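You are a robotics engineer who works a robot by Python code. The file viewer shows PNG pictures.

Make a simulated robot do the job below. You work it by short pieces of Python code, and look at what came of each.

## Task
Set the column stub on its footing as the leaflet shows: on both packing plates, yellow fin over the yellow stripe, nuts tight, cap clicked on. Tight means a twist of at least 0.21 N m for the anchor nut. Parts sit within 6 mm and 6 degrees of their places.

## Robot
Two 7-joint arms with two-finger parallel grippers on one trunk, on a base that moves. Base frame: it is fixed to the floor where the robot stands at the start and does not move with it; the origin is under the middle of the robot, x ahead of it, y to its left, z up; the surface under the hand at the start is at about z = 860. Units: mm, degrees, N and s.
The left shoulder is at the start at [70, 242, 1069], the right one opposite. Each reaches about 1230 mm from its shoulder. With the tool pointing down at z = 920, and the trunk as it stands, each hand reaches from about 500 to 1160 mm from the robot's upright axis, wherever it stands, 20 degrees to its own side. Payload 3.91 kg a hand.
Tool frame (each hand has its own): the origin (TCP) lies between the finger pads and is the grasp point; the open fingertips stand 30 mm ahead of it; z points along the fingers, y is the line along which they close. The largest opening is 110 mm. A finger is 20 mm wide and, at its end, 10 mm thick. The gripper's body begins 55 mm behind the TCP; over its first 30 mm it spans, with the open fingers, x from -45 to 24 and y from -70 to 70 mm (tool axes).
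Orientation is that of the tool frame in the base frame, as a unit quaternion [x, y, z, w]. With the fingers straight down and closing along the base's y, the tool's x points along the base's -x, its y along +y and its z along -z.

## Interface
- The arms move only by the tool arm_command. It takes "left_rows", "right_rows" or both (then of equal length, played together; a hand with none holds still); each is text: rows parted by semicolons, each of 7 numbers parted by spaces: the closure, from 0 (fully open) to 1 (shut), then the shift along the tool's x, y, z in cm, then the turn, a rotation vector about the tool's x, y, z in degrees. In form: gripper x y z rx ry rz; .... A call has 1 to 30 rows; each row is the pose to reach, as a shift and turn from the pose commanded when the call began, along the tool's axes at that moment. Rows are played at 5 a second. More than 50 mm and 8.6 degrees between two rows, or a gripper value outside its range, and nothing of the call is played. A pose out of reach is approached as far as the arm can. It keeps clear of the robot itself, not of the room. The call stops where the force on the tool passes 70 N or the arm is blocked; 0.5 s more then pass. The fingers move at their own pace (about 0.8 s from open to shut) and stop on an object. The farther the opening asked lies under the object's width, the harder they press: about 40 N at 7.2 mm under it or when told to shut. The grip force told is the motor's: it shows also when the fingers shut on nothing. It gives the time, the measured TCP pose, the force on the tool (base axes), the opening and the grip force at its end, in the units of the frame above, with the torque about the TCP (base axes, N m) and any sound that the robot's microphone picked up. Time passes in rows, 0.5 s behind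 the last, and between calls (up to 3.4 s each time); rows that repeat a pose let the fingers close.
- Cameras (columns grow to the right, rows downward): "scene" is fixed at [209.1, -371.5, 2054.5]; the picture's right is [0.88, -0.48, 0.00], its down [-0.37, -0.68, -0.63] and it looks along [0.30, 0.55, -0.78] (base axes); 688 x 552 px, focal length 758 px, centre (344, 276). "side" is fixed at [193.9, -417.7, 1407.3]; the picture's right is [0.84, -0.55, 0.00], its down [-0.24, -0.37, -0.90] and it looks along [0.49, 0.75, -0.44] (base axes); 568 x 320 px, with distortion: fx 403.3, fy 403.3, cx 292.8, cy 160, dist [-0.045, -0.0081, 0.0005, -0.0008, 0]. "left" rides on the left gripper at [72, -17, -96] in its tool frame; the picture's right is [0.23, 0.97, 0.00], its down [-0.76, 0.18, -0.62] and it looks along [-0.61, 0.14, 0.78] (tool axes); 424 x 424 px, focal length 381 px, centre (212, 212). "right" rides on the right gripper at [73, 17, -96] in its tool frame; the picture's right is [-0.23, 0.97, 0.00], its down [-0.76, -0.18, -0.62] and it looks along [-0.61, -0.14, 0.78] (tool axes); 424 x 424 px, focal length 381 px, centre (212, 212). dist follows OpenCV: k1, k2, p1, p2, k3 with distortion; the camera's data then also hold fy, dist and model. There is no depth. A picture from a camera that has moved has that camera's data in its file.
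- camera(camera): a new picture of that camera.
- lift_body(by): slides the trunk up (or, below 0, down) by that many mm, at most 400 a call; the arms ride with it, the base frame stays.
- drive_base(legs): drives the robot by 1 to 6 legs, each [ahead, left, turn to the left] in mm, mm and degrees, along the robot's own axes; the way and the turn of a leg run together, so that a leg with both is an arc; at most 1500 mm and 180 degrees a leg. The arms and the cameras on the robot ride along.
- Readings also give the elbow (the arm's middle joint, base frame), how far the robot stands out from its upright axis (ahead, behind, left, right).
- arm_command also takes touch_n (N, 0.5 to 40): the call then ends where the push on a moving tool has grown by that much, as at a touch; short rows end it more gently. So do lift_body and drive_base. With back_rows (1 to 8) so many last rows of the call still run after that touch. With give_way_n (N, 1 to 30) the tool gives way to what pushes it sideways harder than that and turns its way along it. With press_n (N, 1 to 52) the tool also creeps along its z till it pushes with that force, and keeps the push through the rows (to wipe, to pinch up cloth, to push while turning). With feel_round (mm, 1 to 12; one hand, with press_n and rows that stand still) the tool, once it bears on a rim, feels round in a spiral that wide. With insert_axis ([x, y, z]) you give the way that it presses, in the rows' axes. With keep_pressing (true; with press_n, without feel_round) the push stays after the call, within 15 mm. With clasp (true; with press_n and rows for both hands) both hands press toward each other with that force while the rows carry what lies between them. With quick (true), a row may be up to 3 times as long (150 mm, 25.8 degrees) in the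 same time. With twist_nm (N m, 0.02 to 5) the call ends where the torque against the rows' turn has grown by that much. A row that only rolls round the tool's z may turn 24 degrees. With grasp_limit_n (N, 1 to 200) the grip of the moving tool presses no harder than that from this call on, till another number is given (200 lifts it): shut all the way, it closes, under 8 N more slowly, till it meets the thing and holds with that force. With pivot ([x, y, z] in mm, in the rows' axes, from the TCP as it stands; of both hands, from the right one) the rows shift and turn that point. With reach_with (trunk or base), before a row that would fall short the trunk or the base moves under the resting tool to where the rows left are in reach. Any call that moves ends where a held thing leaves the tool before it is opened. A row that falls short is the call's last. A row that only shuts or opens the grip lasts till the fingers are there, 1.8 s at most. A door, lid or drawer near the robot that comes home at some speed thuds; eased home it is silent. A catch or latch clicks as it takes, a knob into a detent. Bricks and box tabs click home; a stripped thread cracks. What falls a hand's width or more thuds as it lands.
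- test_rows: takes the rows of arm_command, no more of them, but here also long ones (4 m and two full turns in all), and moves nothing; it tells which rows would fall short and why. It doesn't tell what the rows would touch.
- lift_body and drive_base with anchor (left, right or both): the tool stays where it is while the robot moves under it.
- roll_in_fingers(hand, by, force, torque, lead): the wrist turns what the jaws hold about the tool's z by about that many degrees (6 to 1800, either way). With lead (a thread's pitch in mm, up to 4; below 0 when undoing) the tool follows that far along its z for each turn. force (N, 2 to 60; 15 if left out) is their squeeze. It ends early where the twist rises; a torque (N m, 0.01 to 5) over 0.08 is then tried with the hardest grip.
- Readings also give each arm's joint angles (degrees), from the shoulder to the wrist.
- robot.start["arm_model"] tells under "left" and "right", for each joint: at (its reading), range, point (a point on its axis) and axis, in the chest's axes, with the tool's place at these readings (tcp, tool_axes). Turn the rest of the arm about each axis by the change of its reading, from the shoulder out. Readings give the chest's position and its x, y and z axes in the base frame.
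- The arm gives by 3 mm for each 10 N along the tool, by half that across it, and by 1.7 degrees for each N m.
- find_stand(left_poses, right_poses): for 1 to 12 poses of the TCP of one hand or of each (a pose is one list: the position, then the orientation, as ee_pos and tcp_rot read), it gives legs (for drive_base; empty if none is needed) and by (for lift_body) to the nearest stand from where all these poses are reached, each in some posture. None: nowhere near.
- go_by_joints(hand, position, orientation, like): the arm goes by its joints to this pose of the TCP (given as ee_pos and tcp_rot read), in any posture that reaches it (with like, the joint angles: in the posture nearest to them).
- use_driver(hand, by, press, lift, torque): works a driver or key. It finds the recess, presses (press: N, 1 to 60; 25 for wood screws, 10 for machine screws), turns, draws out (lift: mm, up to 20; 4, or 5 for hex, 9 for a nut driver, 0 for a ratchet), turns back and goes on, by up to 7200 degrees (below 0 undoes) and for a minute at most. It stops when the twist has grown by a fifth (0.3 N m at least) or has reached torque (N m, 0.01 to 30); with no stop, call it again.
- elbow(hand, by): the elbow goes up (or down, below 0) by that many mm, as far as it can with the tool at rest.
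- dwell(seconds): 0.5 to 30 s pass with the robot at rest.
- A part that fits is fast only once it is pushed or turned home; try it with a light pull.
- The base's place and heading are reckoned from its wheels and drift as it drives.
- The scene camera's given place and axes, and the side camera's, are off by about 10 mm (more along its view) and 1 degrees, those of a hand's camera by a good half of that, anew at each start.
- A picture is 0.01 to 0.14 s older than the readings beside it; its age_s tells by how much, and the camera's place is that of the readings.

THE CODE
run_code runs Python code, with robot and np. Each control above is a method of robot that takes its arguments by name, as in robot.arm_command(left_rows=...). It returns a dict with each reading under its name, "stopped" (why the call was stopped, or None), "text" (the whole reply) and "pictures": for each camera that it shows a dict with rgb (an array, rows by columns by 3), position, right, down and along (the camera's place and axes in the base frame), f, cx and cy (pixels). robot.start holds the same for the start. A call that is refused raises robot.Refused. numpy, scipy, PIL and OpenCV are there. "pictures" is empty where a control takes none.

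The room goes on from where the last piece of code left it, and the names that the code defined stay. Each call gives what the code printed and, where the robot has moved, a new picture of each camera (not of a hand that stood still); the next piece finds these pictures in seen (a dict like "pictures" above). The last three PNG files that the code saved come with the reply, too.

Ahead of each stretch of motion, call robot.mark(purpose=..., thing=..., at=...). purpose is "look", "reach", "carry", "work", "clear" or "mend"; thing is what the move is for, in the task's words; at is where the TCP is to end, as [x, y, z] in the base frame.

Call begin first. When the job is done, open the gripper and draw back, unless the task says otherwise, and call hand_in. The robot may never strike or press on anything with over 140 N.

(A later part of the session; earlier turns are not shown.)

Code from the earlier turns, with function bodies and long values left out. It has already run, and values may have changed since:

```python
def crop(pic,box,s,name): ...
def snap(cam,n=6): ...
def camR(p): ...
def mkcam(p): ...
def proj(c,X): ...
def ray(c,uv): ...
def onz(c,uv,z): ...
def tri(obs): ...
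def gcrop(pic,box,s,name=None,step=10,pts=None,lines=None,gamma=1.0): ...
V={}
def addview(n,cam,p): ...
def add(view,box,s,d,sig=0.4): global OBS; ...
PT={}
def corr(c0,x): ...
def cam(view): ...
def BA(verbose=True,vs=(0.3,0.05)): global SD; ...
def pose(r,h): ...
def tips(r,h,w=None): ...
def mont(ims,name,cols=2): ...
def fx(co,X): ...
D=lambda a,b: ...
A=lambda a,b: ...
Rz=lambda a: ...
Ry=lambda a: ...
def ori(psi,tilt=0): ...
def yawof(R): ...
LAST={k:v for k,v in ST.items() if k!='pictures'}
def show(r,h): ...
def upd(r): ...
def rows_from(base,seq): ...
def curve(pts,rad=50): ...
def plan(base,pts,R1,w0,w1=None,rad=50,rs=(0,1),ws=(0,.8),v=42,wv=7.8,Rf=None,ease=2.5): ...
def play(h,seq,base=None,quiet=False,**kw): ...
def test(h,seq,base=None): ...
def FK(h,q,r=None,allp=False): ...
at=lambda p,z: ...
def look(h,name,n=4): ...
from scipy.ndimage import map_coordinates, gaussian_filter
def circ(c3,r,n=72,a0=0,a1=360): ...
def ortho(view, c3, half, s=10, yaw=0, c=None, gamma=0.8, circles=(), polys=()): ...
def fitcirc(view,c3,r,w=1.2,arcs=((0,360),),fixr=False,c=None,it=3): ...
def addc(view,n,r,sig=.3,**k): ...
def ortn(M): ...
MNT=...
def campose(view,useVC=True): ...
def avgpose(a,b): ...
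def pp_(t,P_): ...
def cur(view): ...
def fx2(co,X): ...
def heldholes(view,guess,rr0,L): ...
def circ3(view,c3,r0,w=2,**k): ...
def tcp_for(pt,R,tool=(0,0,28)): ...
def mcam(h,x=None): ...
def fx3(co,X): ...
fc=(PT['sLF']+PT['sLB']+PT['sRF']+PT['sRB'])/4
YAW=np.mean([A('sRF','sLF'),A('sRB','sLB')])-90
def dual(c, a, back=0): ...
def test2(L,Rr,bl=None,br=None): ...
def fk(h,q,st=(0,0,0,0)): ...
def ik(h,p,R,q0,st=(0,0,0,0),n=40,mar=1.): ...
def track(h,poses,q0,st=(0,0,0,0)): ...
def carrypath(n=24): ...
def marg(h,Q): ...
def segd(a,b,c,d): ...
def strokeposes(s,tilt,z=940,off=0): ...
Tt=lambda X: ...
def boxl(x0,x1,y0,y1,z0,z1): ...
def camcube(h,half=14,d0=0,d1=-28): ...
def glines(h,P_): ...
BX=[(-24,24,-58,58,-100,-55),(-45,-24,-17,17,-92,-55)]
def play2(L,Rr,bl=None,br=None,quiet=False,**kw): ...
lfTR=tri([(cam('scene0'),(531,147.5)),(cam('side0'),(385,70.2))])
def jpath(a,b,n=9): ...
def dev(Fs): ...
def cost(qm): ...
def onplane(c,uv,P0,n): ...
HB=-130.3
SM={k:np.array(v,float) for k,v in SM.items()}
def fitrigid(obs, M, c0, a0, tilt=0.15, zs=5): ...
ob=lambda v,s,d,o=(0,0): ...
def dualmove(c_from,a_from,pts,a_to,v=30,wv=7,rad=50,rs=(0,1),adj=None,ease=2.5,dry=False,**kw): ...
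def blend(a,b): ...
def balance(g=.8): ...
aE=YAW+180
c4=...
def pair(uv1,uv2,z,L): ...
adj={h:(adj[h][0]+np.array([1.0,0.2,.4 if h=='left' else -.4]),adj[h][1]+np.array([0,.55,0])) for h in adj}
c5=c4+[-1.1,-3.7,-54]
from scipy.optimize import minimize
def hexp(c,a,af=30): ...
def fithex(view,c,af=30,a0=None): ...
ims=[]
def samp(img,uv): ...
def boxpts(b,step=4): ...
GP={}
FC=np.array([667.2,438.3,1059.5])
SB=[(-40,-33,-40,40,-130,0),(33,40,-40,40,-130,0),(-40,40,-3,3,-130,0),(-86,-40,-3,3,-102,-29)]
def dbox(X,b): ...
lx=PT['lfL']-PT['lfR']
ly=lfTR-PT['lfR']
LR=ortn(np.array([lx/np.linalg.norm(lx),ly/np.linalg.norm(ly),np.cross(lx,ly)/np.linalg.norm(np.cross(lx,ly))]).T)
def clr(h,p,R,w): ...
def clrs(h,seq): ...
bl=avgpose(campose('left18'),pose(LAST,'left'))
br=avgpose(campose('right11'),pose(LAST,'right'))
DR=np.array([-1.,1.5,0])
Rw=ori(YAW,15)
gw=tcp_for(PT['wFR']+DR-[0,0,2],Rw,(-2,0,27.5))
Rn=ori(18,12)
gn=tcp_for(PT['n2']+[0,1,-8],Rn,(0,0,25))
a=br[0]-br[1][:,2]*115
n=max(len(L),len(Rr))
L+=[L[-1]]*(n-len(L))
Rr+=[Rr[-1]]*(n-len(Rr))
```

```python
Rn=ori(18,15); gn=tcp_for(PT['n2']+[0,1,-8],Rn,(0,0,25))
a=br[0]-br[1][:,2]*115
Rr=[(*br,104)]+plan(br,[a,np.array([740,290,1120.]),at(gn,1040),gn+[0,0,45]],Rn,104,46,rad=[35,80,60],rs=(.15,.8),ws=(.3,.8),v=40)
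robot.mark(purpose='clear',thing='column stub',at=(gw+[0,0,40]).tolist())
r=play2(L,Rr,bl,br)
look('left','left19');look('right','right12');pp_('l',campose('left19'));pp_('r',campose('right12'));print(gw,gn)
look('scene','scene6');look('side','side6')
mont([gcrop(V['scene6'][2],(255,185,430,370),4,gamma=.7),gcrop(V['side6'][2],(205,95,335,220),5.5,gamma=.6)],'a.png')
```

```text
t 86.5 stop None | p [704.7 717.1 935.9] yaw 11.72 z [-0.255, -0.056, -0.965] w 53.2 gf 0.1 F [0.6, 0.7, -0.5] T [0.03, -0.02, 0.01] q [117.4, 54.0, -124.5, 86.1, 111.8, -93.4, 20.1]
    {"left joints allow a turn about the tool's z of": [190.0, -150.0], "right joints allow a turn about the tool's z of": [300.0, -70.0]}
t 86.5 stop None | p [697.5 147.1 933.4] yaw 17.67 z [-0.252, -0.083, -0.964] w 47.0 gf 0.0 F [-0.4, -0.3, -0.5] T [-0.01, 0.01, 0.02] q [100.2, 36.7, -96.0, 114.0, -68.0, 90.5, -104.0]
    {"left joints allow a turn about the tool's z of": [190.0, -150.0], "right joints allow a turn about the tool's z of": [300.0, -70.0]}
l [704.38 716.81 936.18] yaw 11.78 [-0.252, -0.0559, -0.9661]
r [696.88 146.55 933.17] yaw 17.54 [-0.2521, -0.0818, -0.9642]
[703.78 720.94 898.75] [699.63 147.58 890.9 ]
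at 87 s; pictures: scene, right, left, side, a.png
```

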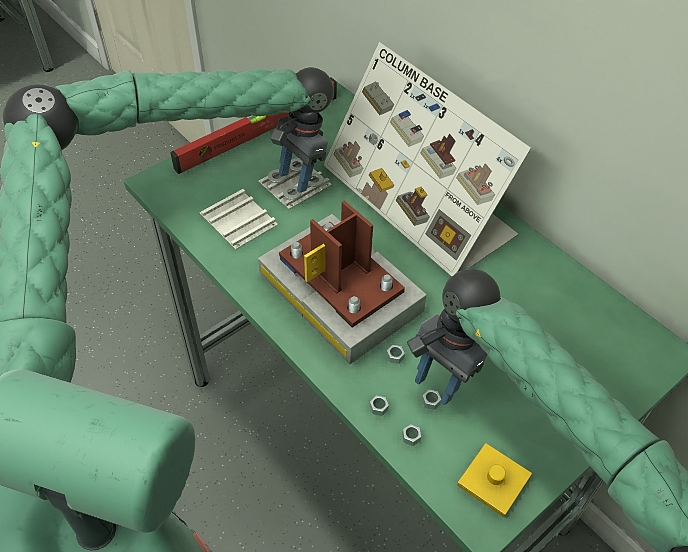

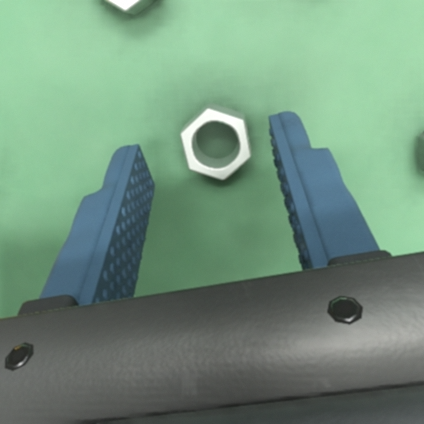

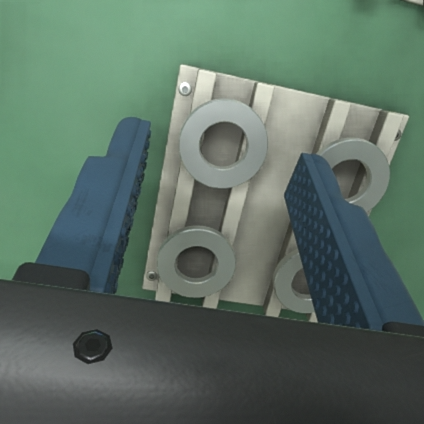

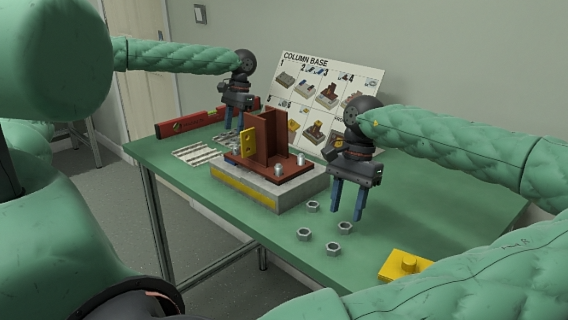

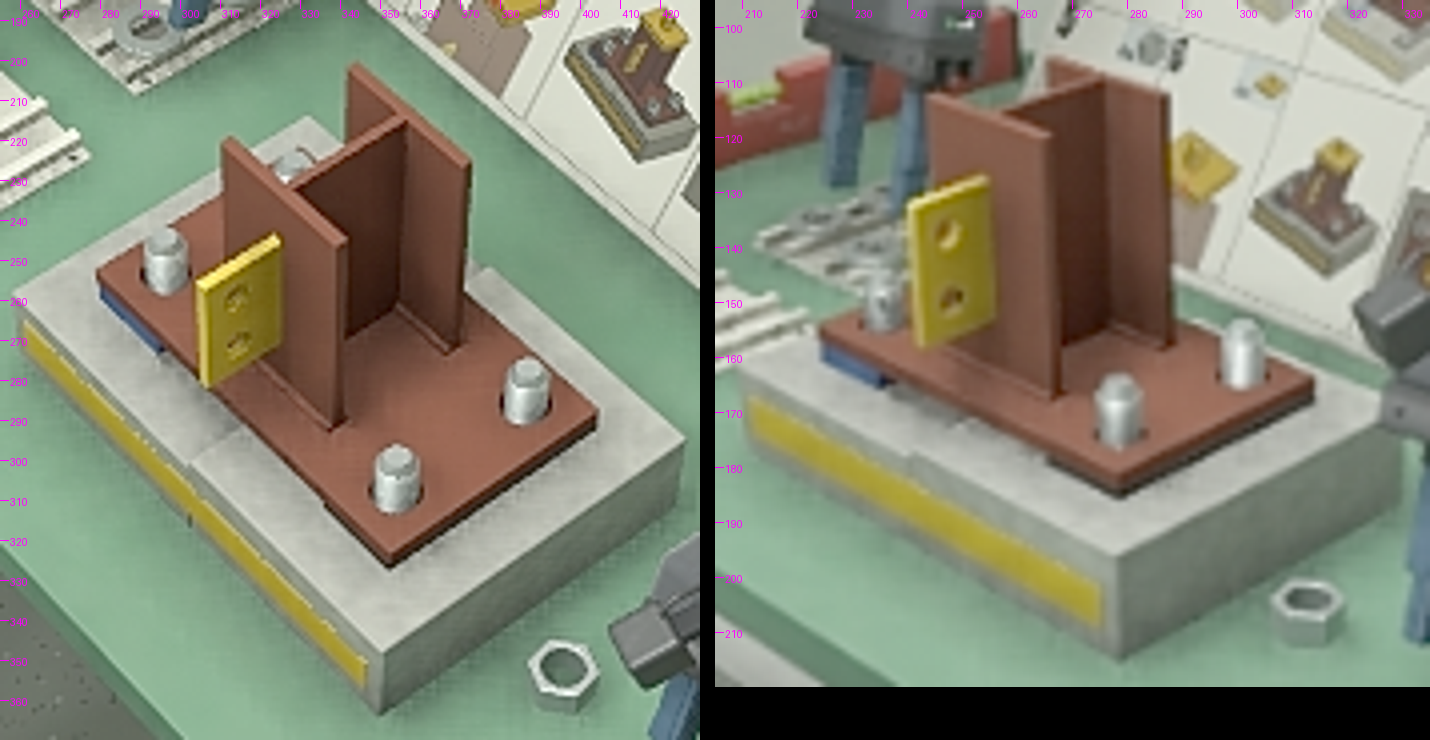

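```python
o=ob('scene6',4,dict(c3=(96,272),c2=(389,548),c1=(599,408),t4=(357,62),t1=(472,161),t3=(220,142),t2=(338,247)),(255,185))+ob('side6',5.5,dict(c3=(817-715,327),c2=(1118-715,473),c1=(1316-715,379),t1=(1172-715,95),t3=(926-715,96),t2=(1041-715,138)),(205,95))
x,e,Rm=fitrigid(o,SM,FC,aE,tilt=1);print(x,e,fc,aE); XS=x
v='left19'
for n in('wFR','wBR'):
    a=fitcirc(v,PT[n]+DR,20,w=2.5,arcs=((-110,110),));a=fitcirc(v,a[0],a[1],w=.8,arcs=((-100,110),)); b=fitcirc(v,a[0],11,w=1,arcs=((110,280),)); print(n,PT[n],a,b)
mont([ortho(v,PT[n]+DR,30,10,12,circles=[(PT[n]+DR,20),(PT[n]+DR,11)]) for n in('wFR','wBR')],'a.png')
print(D('wFR','wBR'))
```

```text
[ 668.25  438.31 1058.02  191.83   -0.41    0.22] 0.3825062998919532 [667.87 436.83 955.03] 191.861262374633
wFR [699.71 718.38 873.67] (array([698.08, 719.59, 873.67]), np.float64(19.436578730569675), np.float64(0.058068792704700556), np.int64(42)) (array([698.02, 719.67, 873.67]), np.float64(11.071174094351548), np.float64(0.05114062958218568), np.int64(32))
wBR [760.62 731.02 873.62] (array([758.85, 732.38, 873.62]), np.float64(19.517480310638888), np.float64(0.08099941089520257), np.int64(39)) (array([758.76, 732.55, 873.62]), np.float64(11.08210701943626), np.float64(0.03993421562815236), np.int64(34))
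62.20760077751996
at 87 s; pictures: a.png
```

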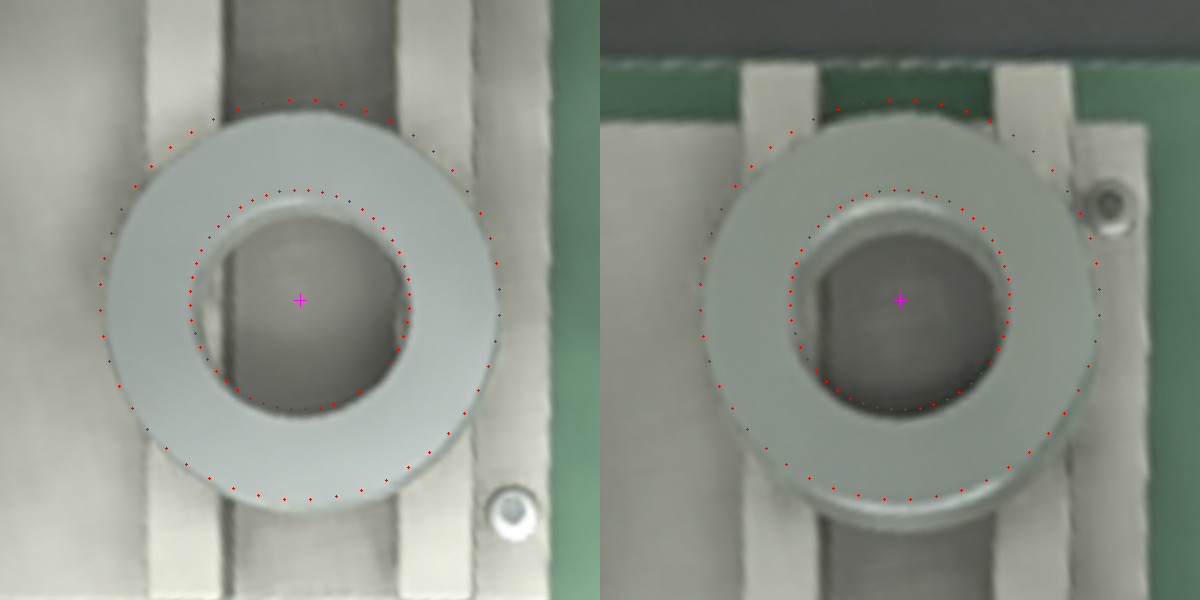

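```python
FC=XS[:3]+DR
def fitwasher(v,guess,w=2.5,inner_only=False):
    C=cam(v)['C']; az=np.degrees(np.arctan2(*(C-guess)[1::-1]))
    b=fitcirc(v,guess,11.07,w=w,arcs=((az-85,az+85),),fixr=True); b=fitcirc(v,b[0],11.07,w=.8,arcs=((az-85,az+85),),fixr=True)
    a=fitcirc(v,b[0],19.5,w=1.,arcs=((az+120,az+240),),fixr=True)
    print('washer',b[0],round(b[2],2),b[3],'outer',a[0],round(a[2],2),a[3]); return b[0],a[0]
def pickwasher(v,top,tilt):
    R=ori(YAW,tilt); g=tcp_for(top-[0,0,2.3],R,(-2*np.sign(tilt),0,27.2)); base=campose(v)
    seq=plan(base,[g+[0,0,18],g],R,52,v=16,rad=15)+[(g,R,52),(g,R,0)]
    play('left',seq,base); return g,R
b,a=fitwasher('left19',PT['wFR']+DR)
robot.mark(purpose='reach',thing='washer',at=gw.tolist())
g,R=pickwasher('left19',b,15)
look('left','left20');cp=campose('left20');pp_('l',cp);print(g)
b2,a2=fitwasher('left20',b); WT=cp[1].T@(b2-cp[0]); print(WT)
ortho('left20',b2,32,12,12,circles=[(b2,19.5),(b2,11)]).save('a.png')
```

```text
washer [698.   719.68 873.67] 0.07 34 outer [698.07 719.52 873.67] 0.05 24
t 88.6 stop None | p [704.  721.5 899. ] yaw 11.82 z [-0.252, -0.054, -0.966] w 38.8 gf 39.6 F [0.3, 0.0, 1.0] T [0.02, -0.05, 0.02] q [114.5, 54.5, -124.3, 86.3, 110.0, -91.0, 20.1]
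    {'left_mean force': [0.09, 0.03, 0.14], 'right_mean force': [-0.07, 0.04, 0.2], "left joints allow a turn about the tool's z of": [190.0, -150.0]}
l [702.25 721.26 898.95] yaw 11.82 [-0.252, -0.0534, -0.9662]
[703.   720.73 898.16]
washer [697.22 720.65 873.67] 0.08 34 outer [697.6  720.77 873.67] 0.09 24
[-1.64  0.45 25.73]
at 89 s; pictures: scene, left, side, a.png
```

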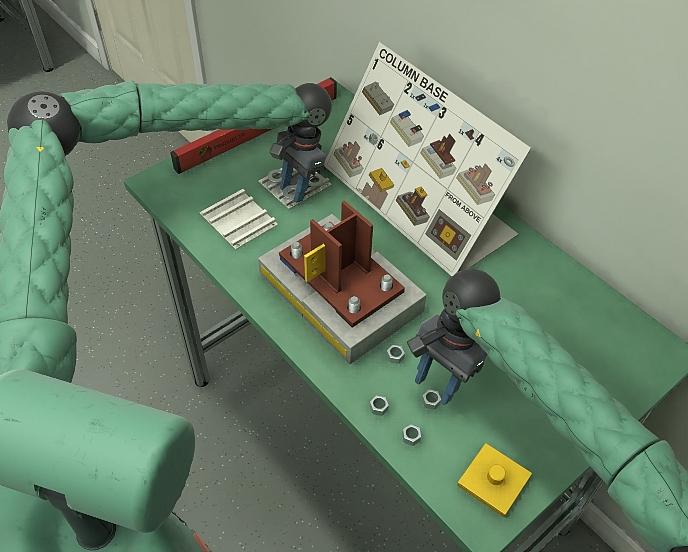

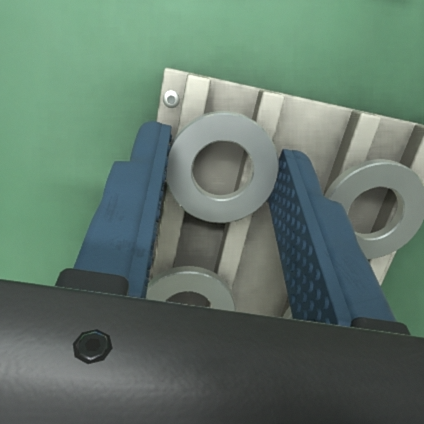

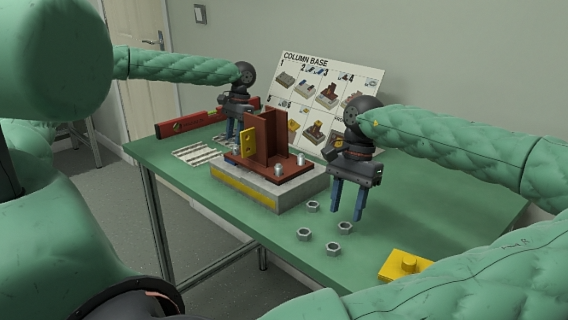

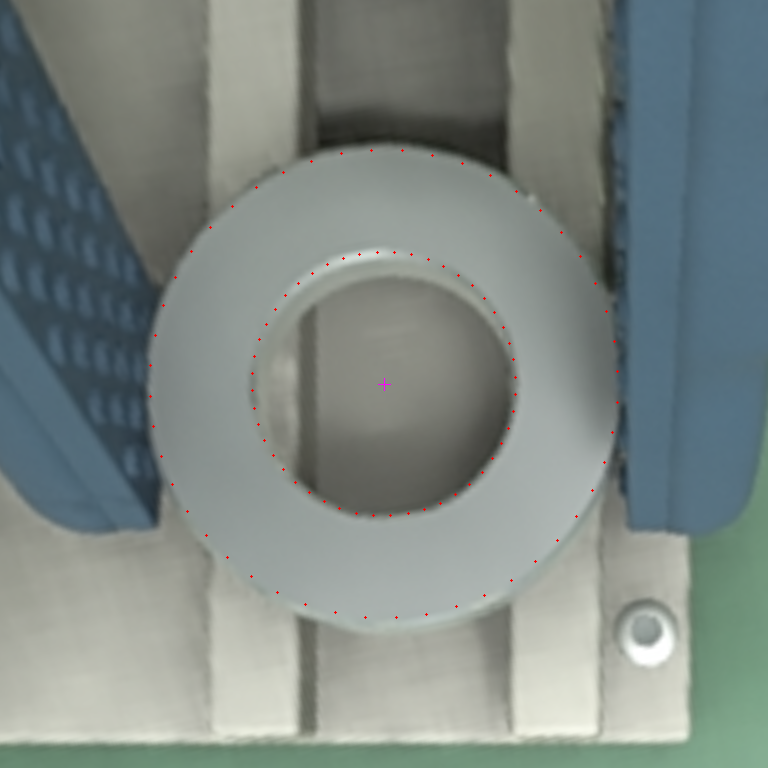

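```python
WT=np.array([-1.6,0.2,25.])
ZS=954.5; ZB=927.8
def carrywasher(v,s,psi,tilt,WT,via=None,zc=1025,rad=None,rs=(.05,.85)):
    R=ori(psi,tilt); tg=tcp_for(at(PT[s]+DR,ZS+12),R,WT); base=cur(v)
    pts=[at(base[0],zc)]+(via or [])+[at(tg,zc),tg]
    seq=plan(base,pts,R,0,rad=rad or [80]*(len(pts)-2)+[30],rs=rs,v=38)
    if clrs('left',[(a,b,40) for a,b,_ in seq])<9: return None
    robot.mark(purpose='carry',thing='washer',at=(tg-[0,0,32]).tolist())
    play('left',seq,base); print(tg); return R
def fitstud(v,s,w=2.5):
    c3,rr,e,m=fitcirc(v,at(PT[s]+DR,ZS),6,w=w,fixr=True); c3,rr,e,m=fitcirc(v,c3,6,w=.7); print('stud',c3,c3-PT[s],round(rr,2),round(e,2),m); return c3
R=carrywasher('left20','sLB',47,15,WT)
v='left21';look('left',v);cp=campose(v);pp_('l',cp)
b,a=fitwasher(v,cp[0]+cp[1]@WT,w=1.2); st_=fitstud(v,'sLB'); print(st_-b)
mont([ortho(v,b,30,10,47,circles=[(b,19.5),(b,11)]),ortho(v,st_,30,10,47,circles=[(st_,6)])],'a.png')
```

```text
clear: stub 13 (row 10) leaflet 88, rows 11
t 91.3 stop None | p [691.8 531.5 987.8] yaw 46.77 z [-0.183, -0.185, -0.965] w 38.8 gf 40.6 F [0.3, 0.6, -0.3] T [-0.03, 0.0, -0.03] q [123.6, 51.0, -123.4, 101.6, 122.9, -85.3, 70.8]
    {"left joints allow a turn about the tool's z of": [250.0, -110.0]}
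[692.04 533.03 991.06]
l [691.79 531.88 989.06] yaw 46.68 [-0.1842, -0.1844, -0.9654]
washer [687.69 528.33 964.51] 0.04 34 outer [688.06 528.36 964.51] 0.05 24
stud [688.16 530.41 954.5 ] [-1.37  2.35 -0.81] 6.1 0.0 72
[  0.47   2.08 -10.01]
at 91 s; pictures: scene, left, side, a.png
```

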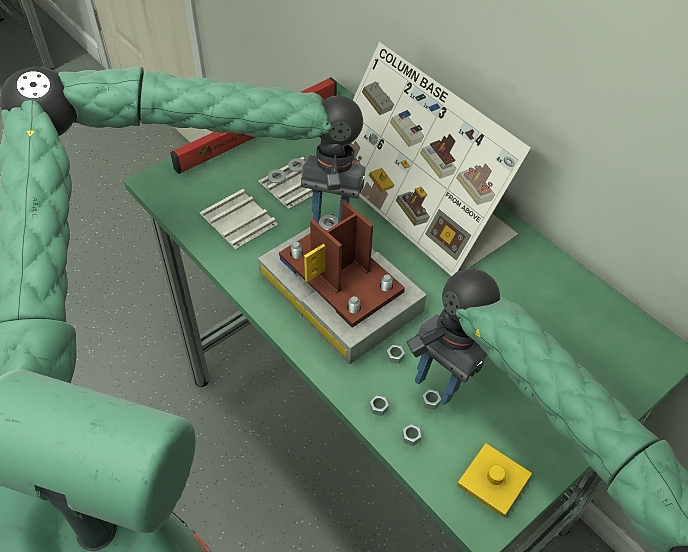

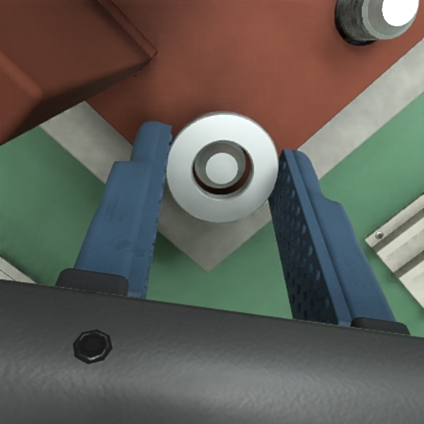

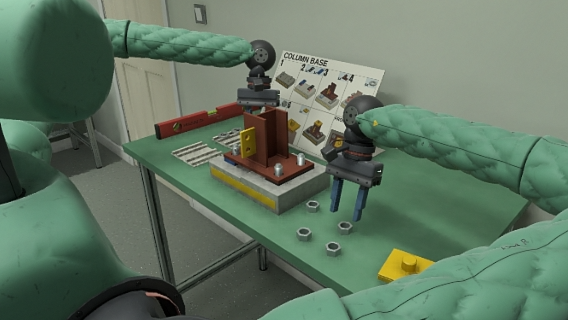

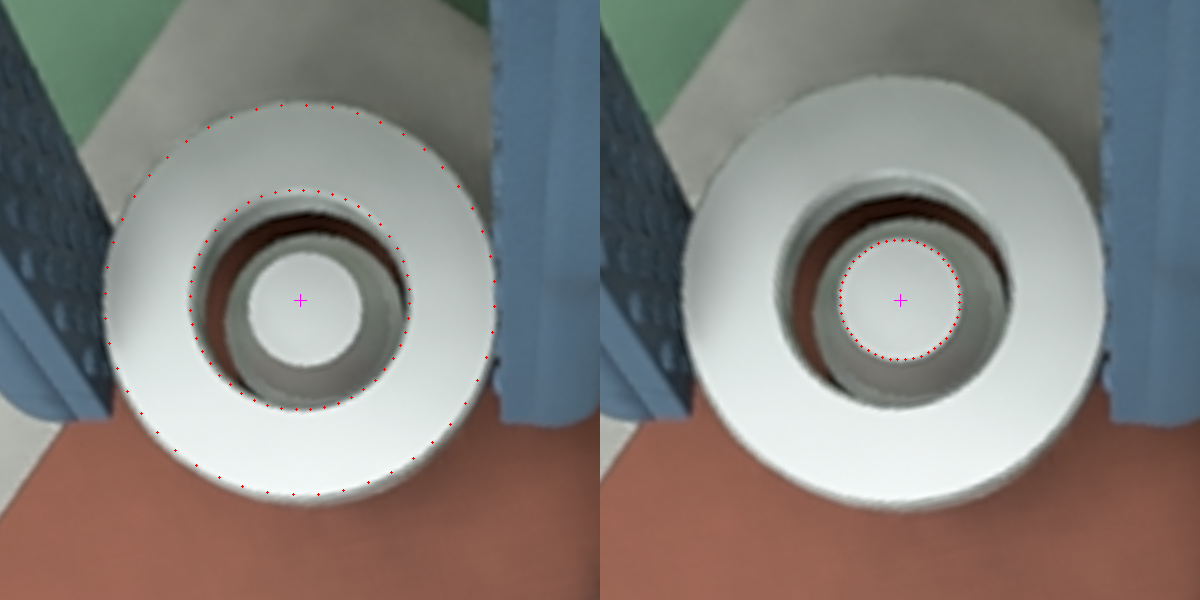

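```python
def lowerwasher(v,b,st_,R):
    base=campose(v); d=st_-b; g=base[0]+[d[0],d[1],ZB+3.5-b[2]]
    seq=[(at(g,base[0][2]-z),R,0) for z in(2,5)]+plan((at(g,base[0][2]-5),R),[g],R,0,v=4,ease=1)
    r=play('left',seq,base,touch_n=5); return r
r=lowerwasher(v,(a+b)/2,st_,R)
v='left22';look('left',v);cp=campose(v);pp_('l',cp);print('washer top',cp[0]+cp[1]@WT)
b,a=fitwasher(v,cp[0]+cp[1]@WT,w=1.2); st_=fitstud(v,'sLB'); print(st_-b)
blend('left21',v).save('a.png')
```

```text
t 93.9 stop stopped in row 11 (left hand): the force on the tool changed by as much as was asked; the commanded pose now lies on the row's line, as far along as the tool got | p [693.8 533.9 964.1] yaw 47.22 z [-0.179, -0.191, -0.965] w 38.8 gf 40.1 F [0.6, -0.6, 2.2] T [0.07, 0.01, 0.0] q [121.5, 51.6, -123.2, 102.0, 121.4, -83.4, 70.9]
    {"left joints allow a turn about the tool's z of": [250.0, -110.0], 'stopped in row 11 (left hand)': "the force on the tool changed by as much as was asked; the commanded pose now lies on the row's line, as far along as the tool got"}
l [692.63 533.7  964.57] yaw 47.18 [-0.1771, -0.1923, -0.9652]
washer top [689.11 530.16 940.02]
washer [688.6  529.9  940.02] 0.04 34 outer [689.15 530.14 940.02] 0.05 24
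stud [688.08 529.75 954.5 ] [-1.45  1.68 -0.81] 6.12 0.02 72
[-0.52 -0.16 14.48]
at 94 s; pictures: scene, left, side, a.png
```

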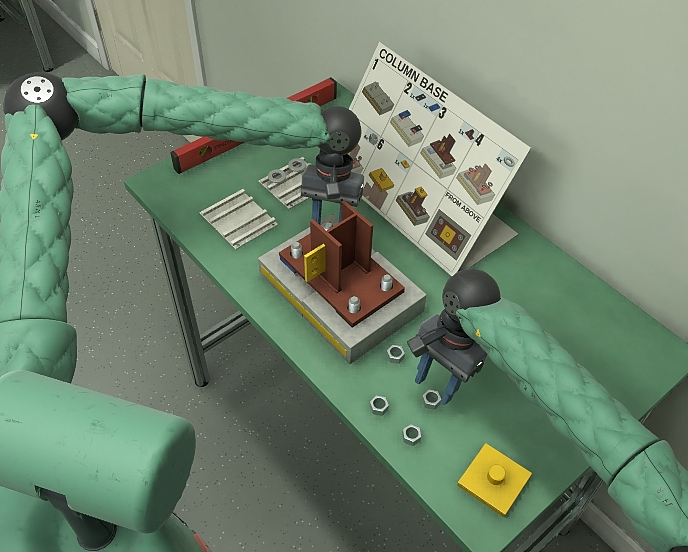

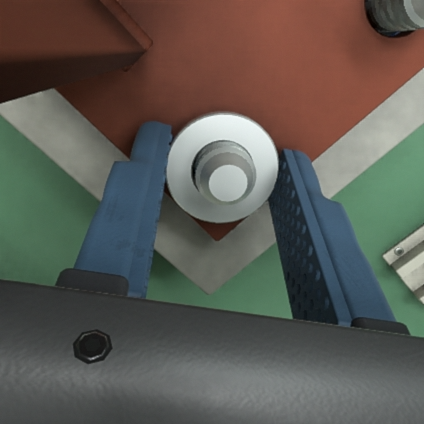

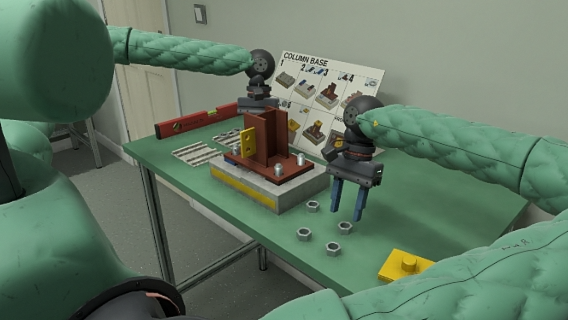

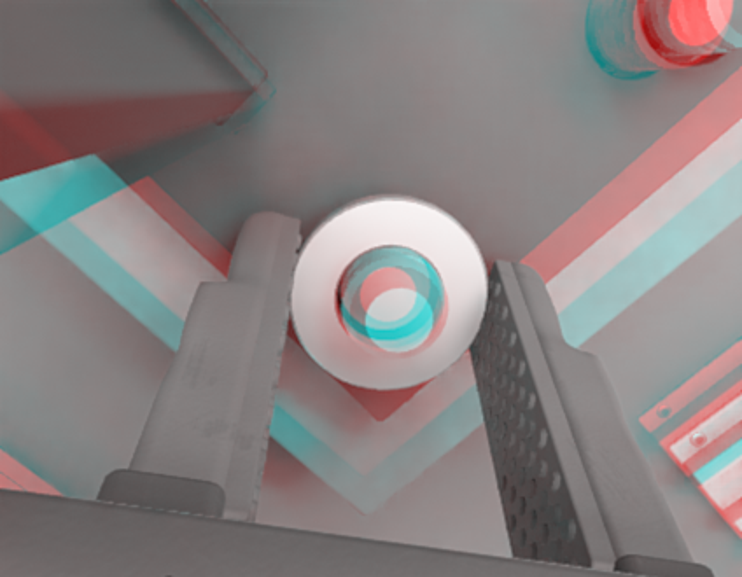

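```python
for v in('left21',):
    c=cam(v); a_=fitstud(v,'sLB'); b_=fitstud(v,'sLF'); k=80/np.linalg.norm(a_-b_); print(k,c['C']+(a_-c['C'])*k)
Rm=Rz(XS[3])
def stublines(dz=0,off=DR): return [XS[:3]+off+[0,0,dz]+np.array(L_,float)@Rm.T for L_ in boxl(-65,65,-110,110,HB-10,HB)+boxl(-40,-33,-40,40,HB,0)+boxl(33,40,-40,40,HB,0)+[circ(SM[n],12) for n in('h1','h2','h3','h4')]]
mont([gcrop(V[v][2],(0,0,424,300),2.6,step=0,gamma=.6,lines=[proj(cam(v),L_) for L_ in stublines()[:6]+stublines()[-4:]+[stublines()[6]]]) for v in('left21','left22')],'a.png',1)
s=look('side','side7');s2=look('scene','scene7');cp=campose('left22')
mont([gcrop(s,(215,60,305,170),8,gamma=.6,lines=[proj(cam('side7'),L_) for L_ in glines('left',cp)[:6]]),gcrop(s2,(285,140,385,260),7,gamma=.6,lines=[proj(cam('scene7'),L_) for L_ in glines('left',cp)[:6]])],'b.png')
print(clr('left',*cp,39))
```

```text
stud [688.16 530.41 954.5 ] [-1.37  2.35 -0.81] 6.1 0.0 72
stud [609.59 513.71 954.5 ] [-1.64  2.07 -0.81] 6.17 0.03 41
0.9959687271603374 [688.12 530.24 955.06]
(np.float64(14.259787402822933), np.float64(153.2386452720443))
at 94 s; pictures: a.png, b.png
```

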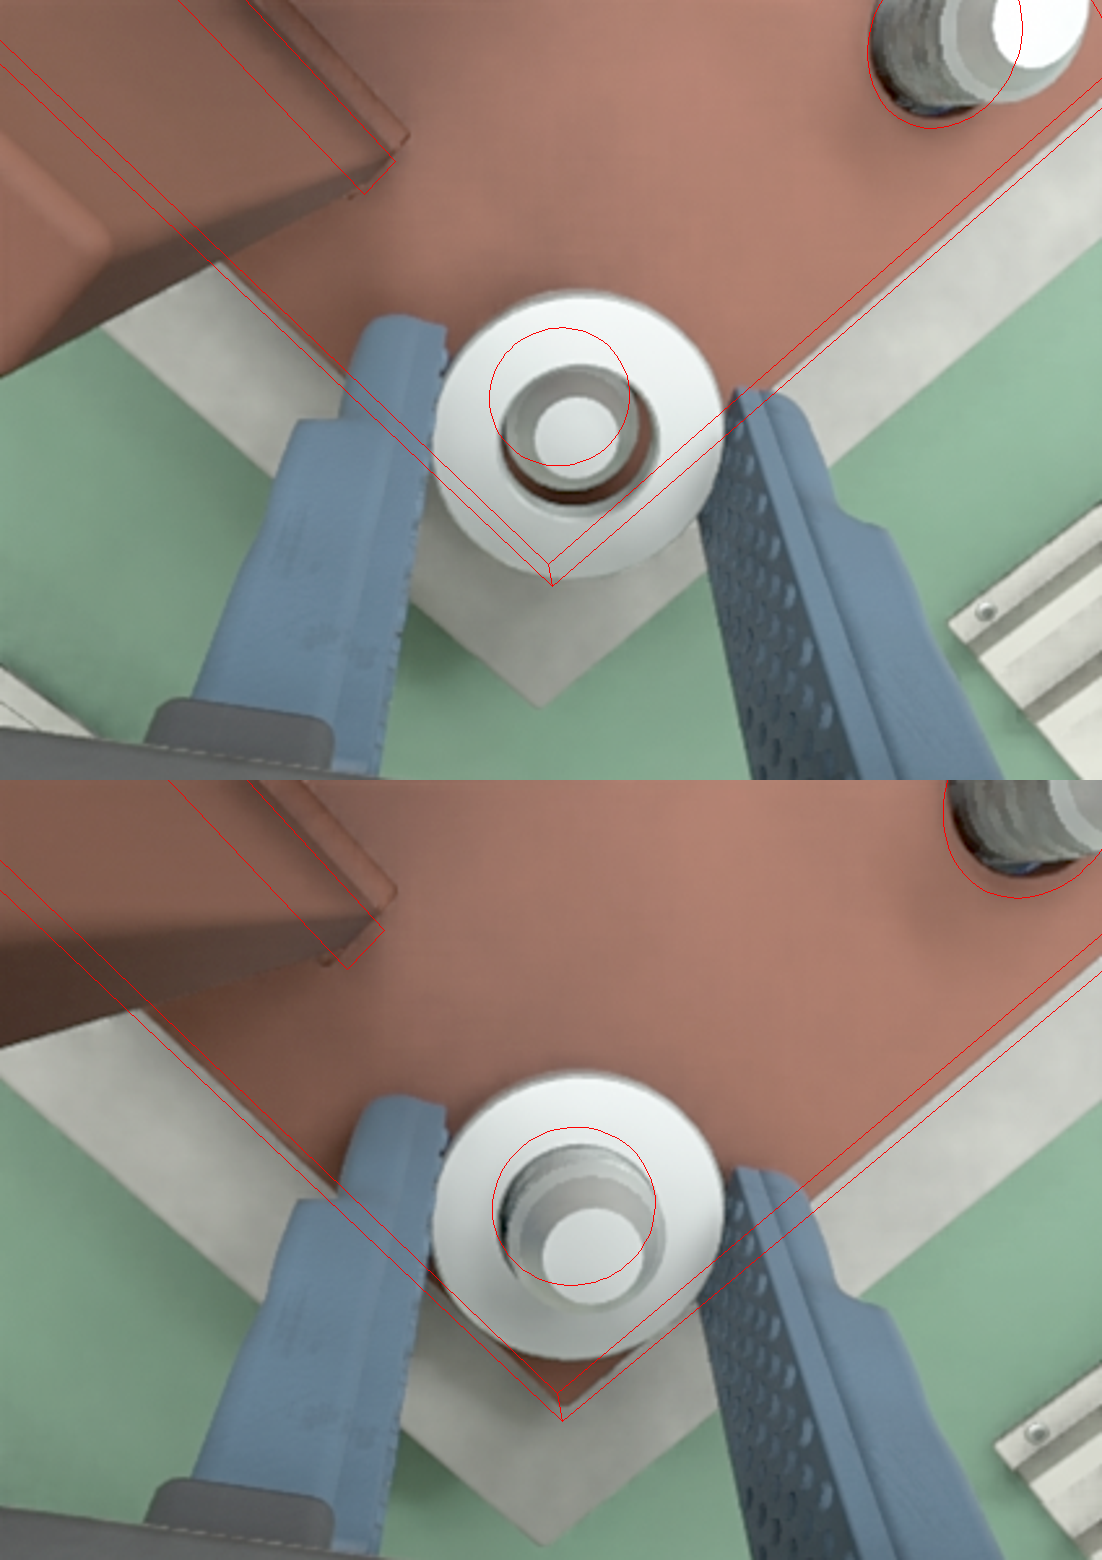

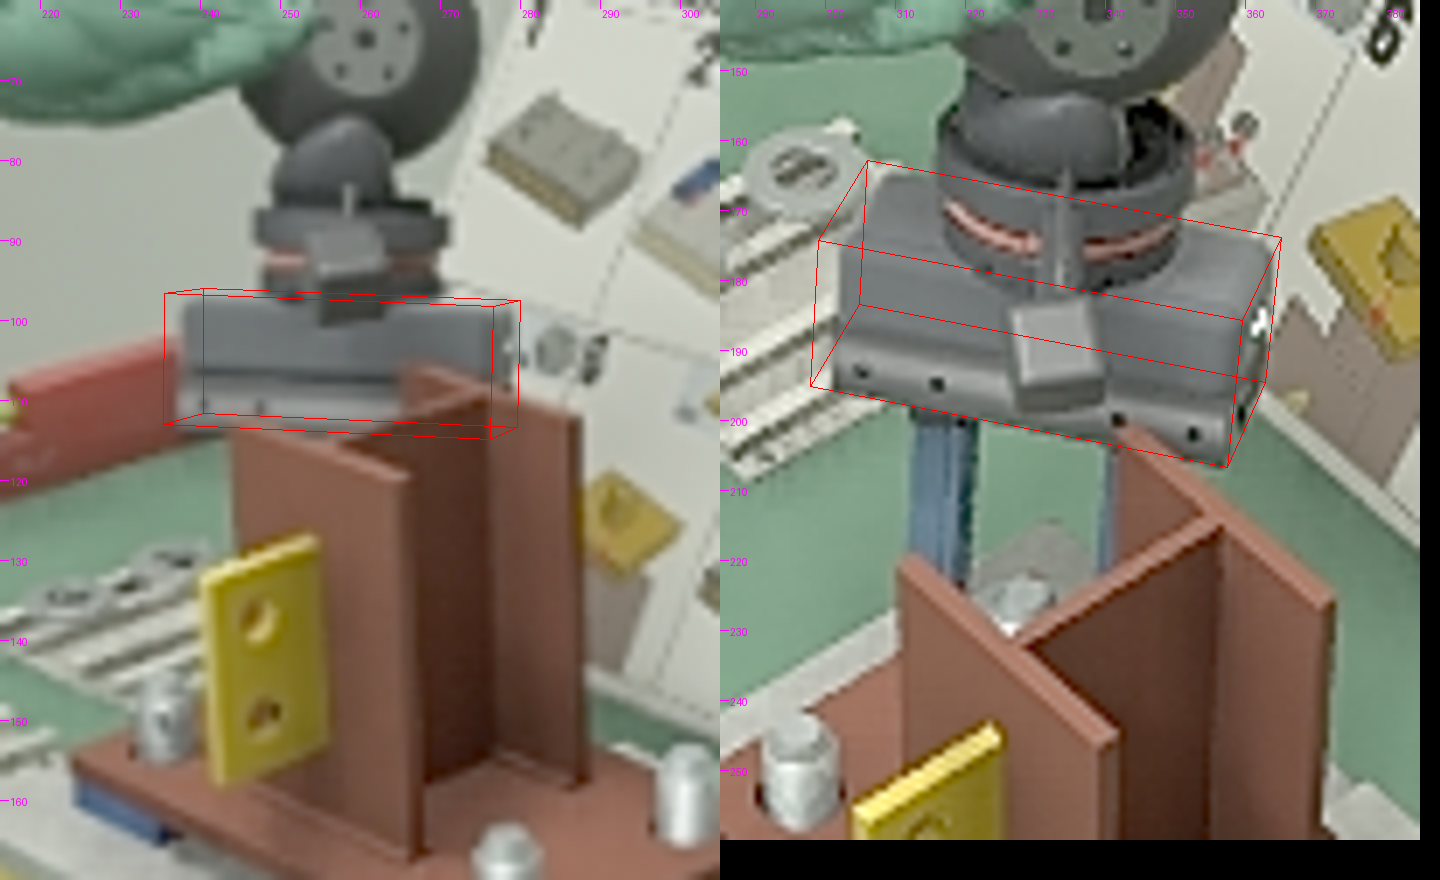

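```python
ZS=955.3; ZB=929.8; FC[2]=1060; DR=np.array([-1.4,1.8,0])
def nextwasher(v,n):
    base=cur(v); R=ori(YAW,15); g=tcp_for(PT[n]+DR-[0,0,2.3],R,(-2,0,27.2))
    seq=plan((base[0]+[0,0,.7],base[1]),[at(base[0],1035),at(g,1010),g+[0,0,30]],R,52,rad=[35,60],rs=(.2,.9),v=40)
    if clrs('left',seq)<9: return
    robot.mark(purpose='clear',thing='washer',at=at(base[0],1020).tolist())
    play('left',[(base[0]+[0,0,.7],base[1],52)],base,quiet=True); look('left',v+'o',2)
    robot.mark(purpose='reach',thing='washer',at=g.tolist())
    play('left',seq,(base[0]+[0,0,.7],base[1]))
nextwasher('left22','wFL')
v='left23';look('left',v);pp_('l',campose(v));b,a=fitwasher(v,PT['wFL']+DR);print(b-PT['wFL'])
mont([gcrop(V['left22o'][2],(130,80,310,260),3.3,gamma=.7),ortho(v,b,30,10,12,circles=[(b,19.5),(b,11)])],'a.png')
for s,aa in[('sLF',(45,50,55,60,70,90)),('sRB',(-20,-25,-30,-35,-40,-50)),('sRF',(-20,-25,-30,-35,-40,-50))]:
    print(s,aa,[round(clr('left',tcp_for(at(PT[s]+DR,938),ori(a,15),WT),ori(a,15),52)[0]) for a in aa])
```

```text
clear: stub 13 (row 0) leaflet 96, rows 12
t 97.3 stop None | p [695.3 783.3 928.4] yaw 11.73 z [-0.247, -0.057, -0.967] w 51.5 gf 0.0 F [-0.6, 0.3, 0.6] T [0.0, -0.01, -0.02] q [115.4, 56.2, -123.3, 80.8, 109.2, -94.7, 13.6]
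    {"left joints allow a turn about the tool's z of": [180.0, -160.0]}
l [694.46 784.01 927.84] yaw 11.65 [-0.2467, -0.0582, -0.9673]
washer [691.   781.97 873.63] 0.08 34 outer [691.24 781.79 873.63] 0.1 24
[-1.05  2.22  0.  ]
sLF (45, 50, 55, 60, 70, 90) [7, 9, 12, 13, 9, 10]
sRB (-20, -25, -30, -35, -40, -50) [12, 14, 18, 20, 23, 26]
sRF (-20, -25, -30, -35, -40, -50) [9, 11, 13, 16, 19, 24]
at 97 s; pictures: scene, left, side, a.png
```

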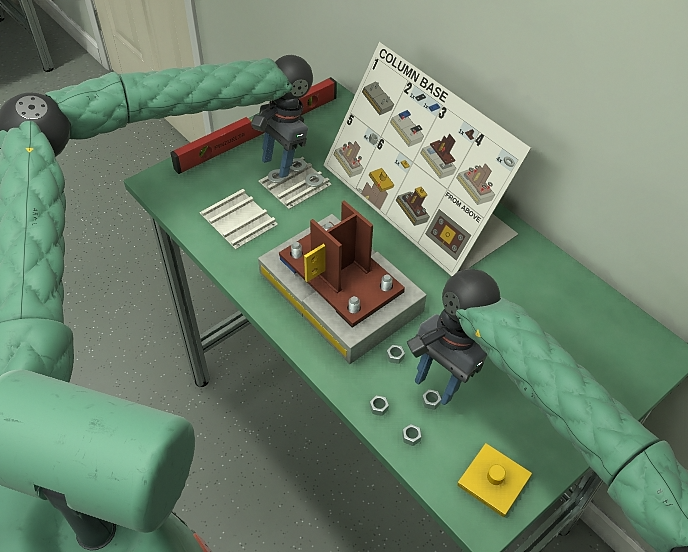

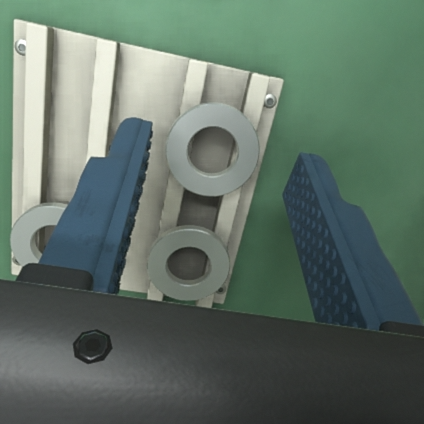

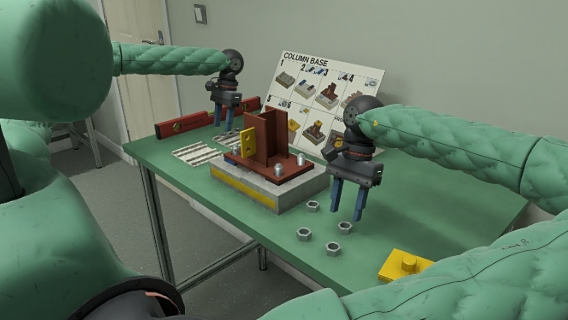

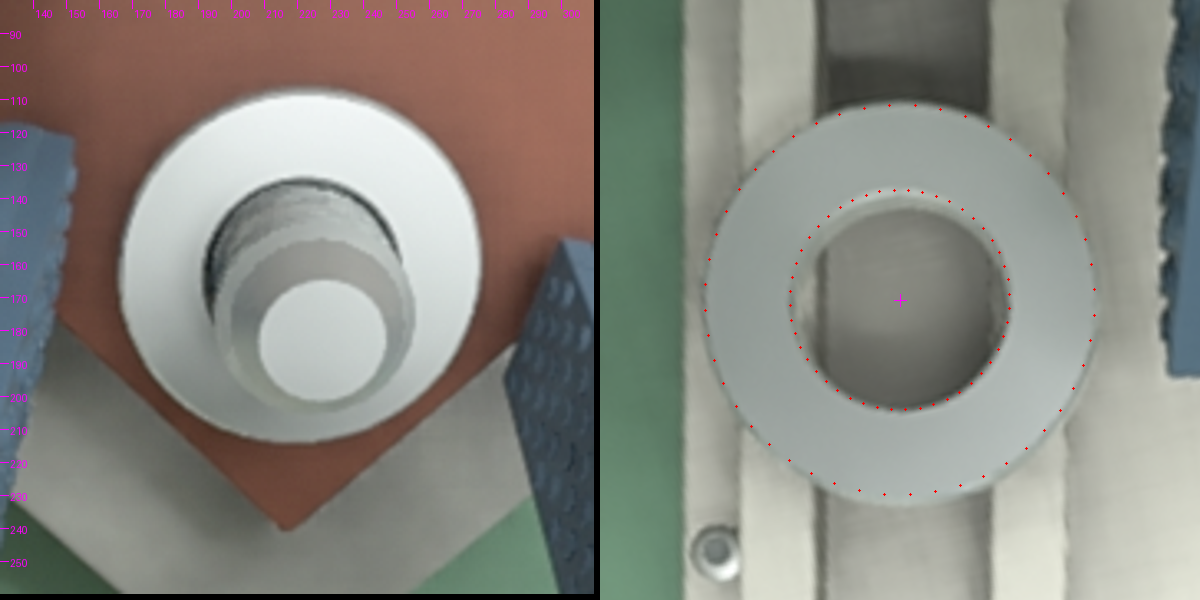

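```python
g,R=pickwasher('left23',(a+b)/2+[0,0,.3],15)
look('left','left24');cp=campose('left24');pp_('l',cp);print(g)
if 37<LAST['left_gripper_width']<41:
    R=carrywasher('left24','sLF',58,15,WT)
    v='left25';look('left',v);cp=campose(v);pp_('l',cp)
    b,a=fitwasher(v,cp[0]+cp[1]@WT,w=2); st_=fitstud(v,'sLF',3); print(st_-b)
    mont([ortho(v,b,30,10,47,circles=[(b,19.5),(b,11)]),ortho(v,st_,30,10,47,circles=[(st_,6)])],'a.png')
```

```text
t 99.4 stop None | p [695.7 782.9 897.5] yaw 12.15 z [-0.252, -0.053, -0.966] w 38.7 gf 39.7 F [-0.2, -0.1, -0.4] T [-0.02, 0.0, -0.01] q [113.8, 55.8, -124.4, 80.8, 108.8, -92.3, 14.1]
    {'left_mean force': [0.02, 0.06, -0.09], 'right_mean force': [-0.09, 0.07, -0.07], "left joints allow a turn about the tool's z of": [180.0, -160.0]}
l [696.39 783.78 898.15] yaw 12.21 [-0.2507, -0.0529, -0.9666]
[696.12 782.93 898.42]
clear: stub 15 (row 12) leaflet 84, rows 13
t 102.5 stop None | p [613.6 515.8 990.5] yaw 57.86 z [-0.146, -0.215, -0.966] w 38.7 gf 39.5 F [0.3, 0.0, 0.2] T [0.01, 0.02, 0.02] q [127.0, 59.3, -123.3, 113.3, 121.2, -83.6, 86.6]
    {"left joints allow a turn about the tool's z of": [260.0, -90.0]}
[612.61 517.52 991.86]
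l [611.42 517.38 991.1 ] yaw 57.91 [-0.1464, -0.2156, -0.9655]
washer [607.61 512.6  966.55] 0.04 34 outer [607.92 512.92 966.55] 0.14 25
stud [608.87 514.79 955.3 ] [-2.37  3.15 -0.01] 6.1 0.03 72
[  1.25   2.19 -11.25]
at 102 s; pictures: scene, left, side, a.png
```

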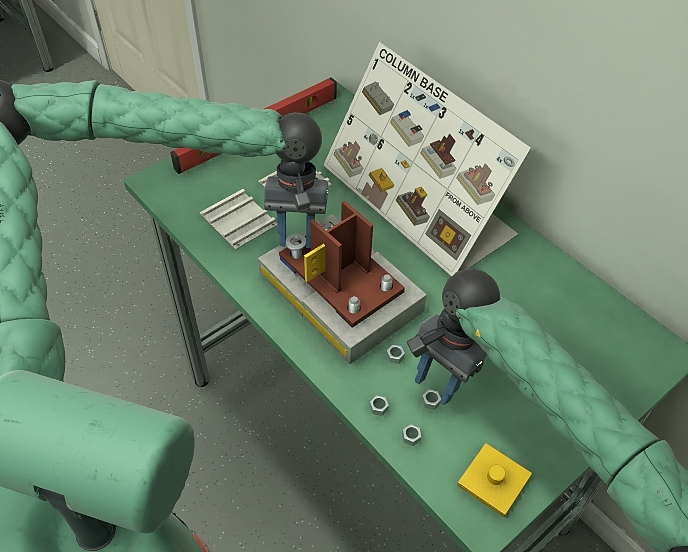

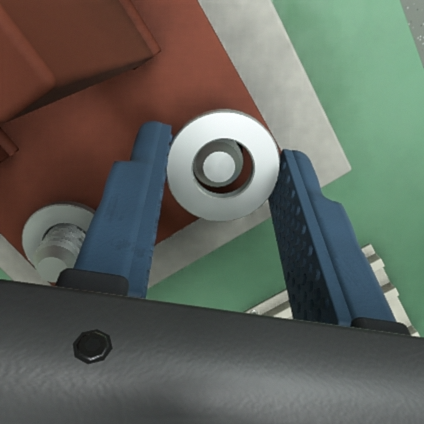

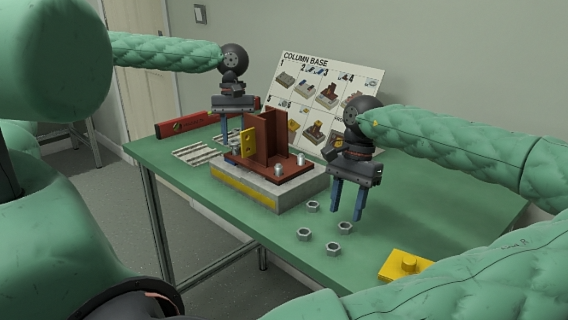

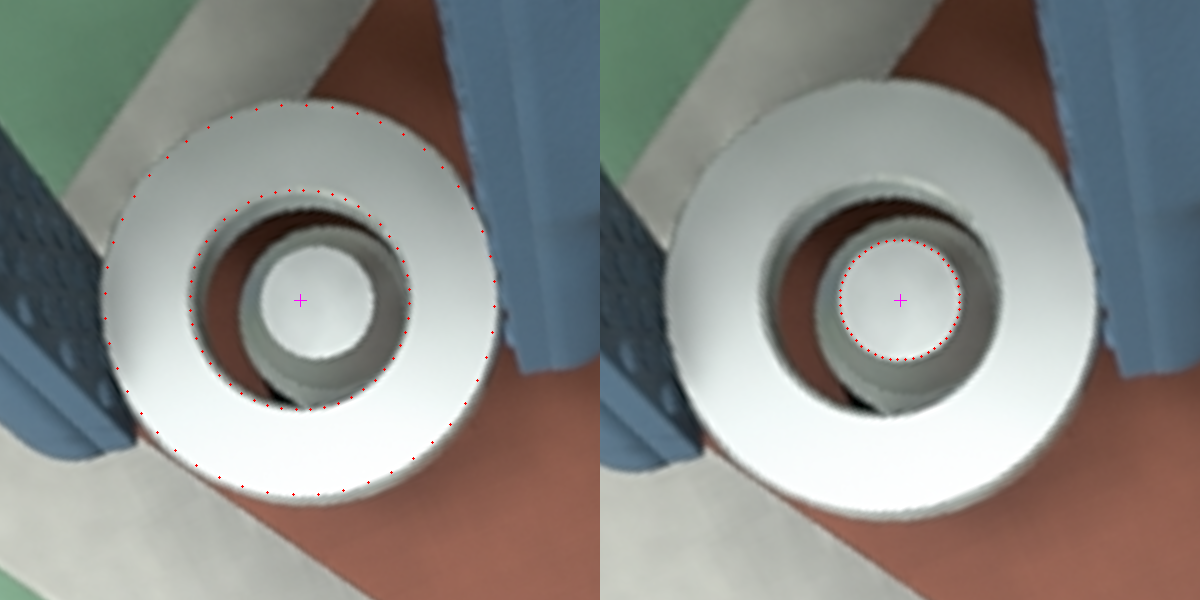

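```python
r=lowerwasher(v,(a+b)/2,st_,R)
v='left26';look('left',v);cp=campose(v);pp_('l',cp);wz=(cur(v)[0]+cp[1]@WT)[2];print('washer top',wz)
if wz<943:
    nextwasher(v,'wBR')
    v='left27';look('left',v);pp_('l',campose(v));b,a=fitwasher(v,PT['wBR']+DR);print(b-PT['wBR'])
    mont([gcrop(V['left26o'][2],(130,80,310,260),3.3,gamma=.7),ortho(v,b,30,10,12,circles=[(b,19.5),(b,11)])],'a.png')
```

```text
t 105.2 stop stopped in row 11 (left hand): the force on the tool changed by as much as was asked; the commanded pose now lies on the row's line, as far along as the tool got | p [614.8 518.8 963.5] yaw 57.92 z [-0.132, -0.22, -0.966] w 38.7 gf 39.6 F [-1.0, 0.1, 1.0] T [-0.01, 0.02, -0.04] q [125.5, 59.6, -124.4, 113.7, 119.3, -81.0, 86.0]
    {"left joints allow a turn about the tool's z of": [260.0, -90.0], 'stopped in row 11 (left hand)': "the force on the tool changed by as much as was asked; the commanded pose now lies on the row's line, as far along as the tool got"}
l [614.75 519.34 964.26] yaw 57.85 [-0.1321, -0.2192, -0.9667]
washer top 939.3042533019584
clear: stub 16 (row 0) leaflet 44, rows 13
t 108.7 stop None | p [763.6 732.5 927.9] yaw 12.05 z [-0.252, -0.054, -0.966] w 52.0 gf 0.1 F [-0.1, -0.6, 0.1] T [0.02, 0.04, 0.01] q [112.2, 48.5, -121.2, 75.8, 111.7, -94.2, 16.4]
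    {"left joints allow a turn about the tool's z of": [190.0, -160.0]}
l [762.55 732.54 928.31] yaw 11.85 [-0.2528, -0.0539, -0.966]
washer [759.06 733.02 873.62] 0.04 34 outer [759.13 732.82 873.62] 0.07 24
[-1.56  2.01  0.  ]
at 109 s; pictures: scene, left, side, a.png
```

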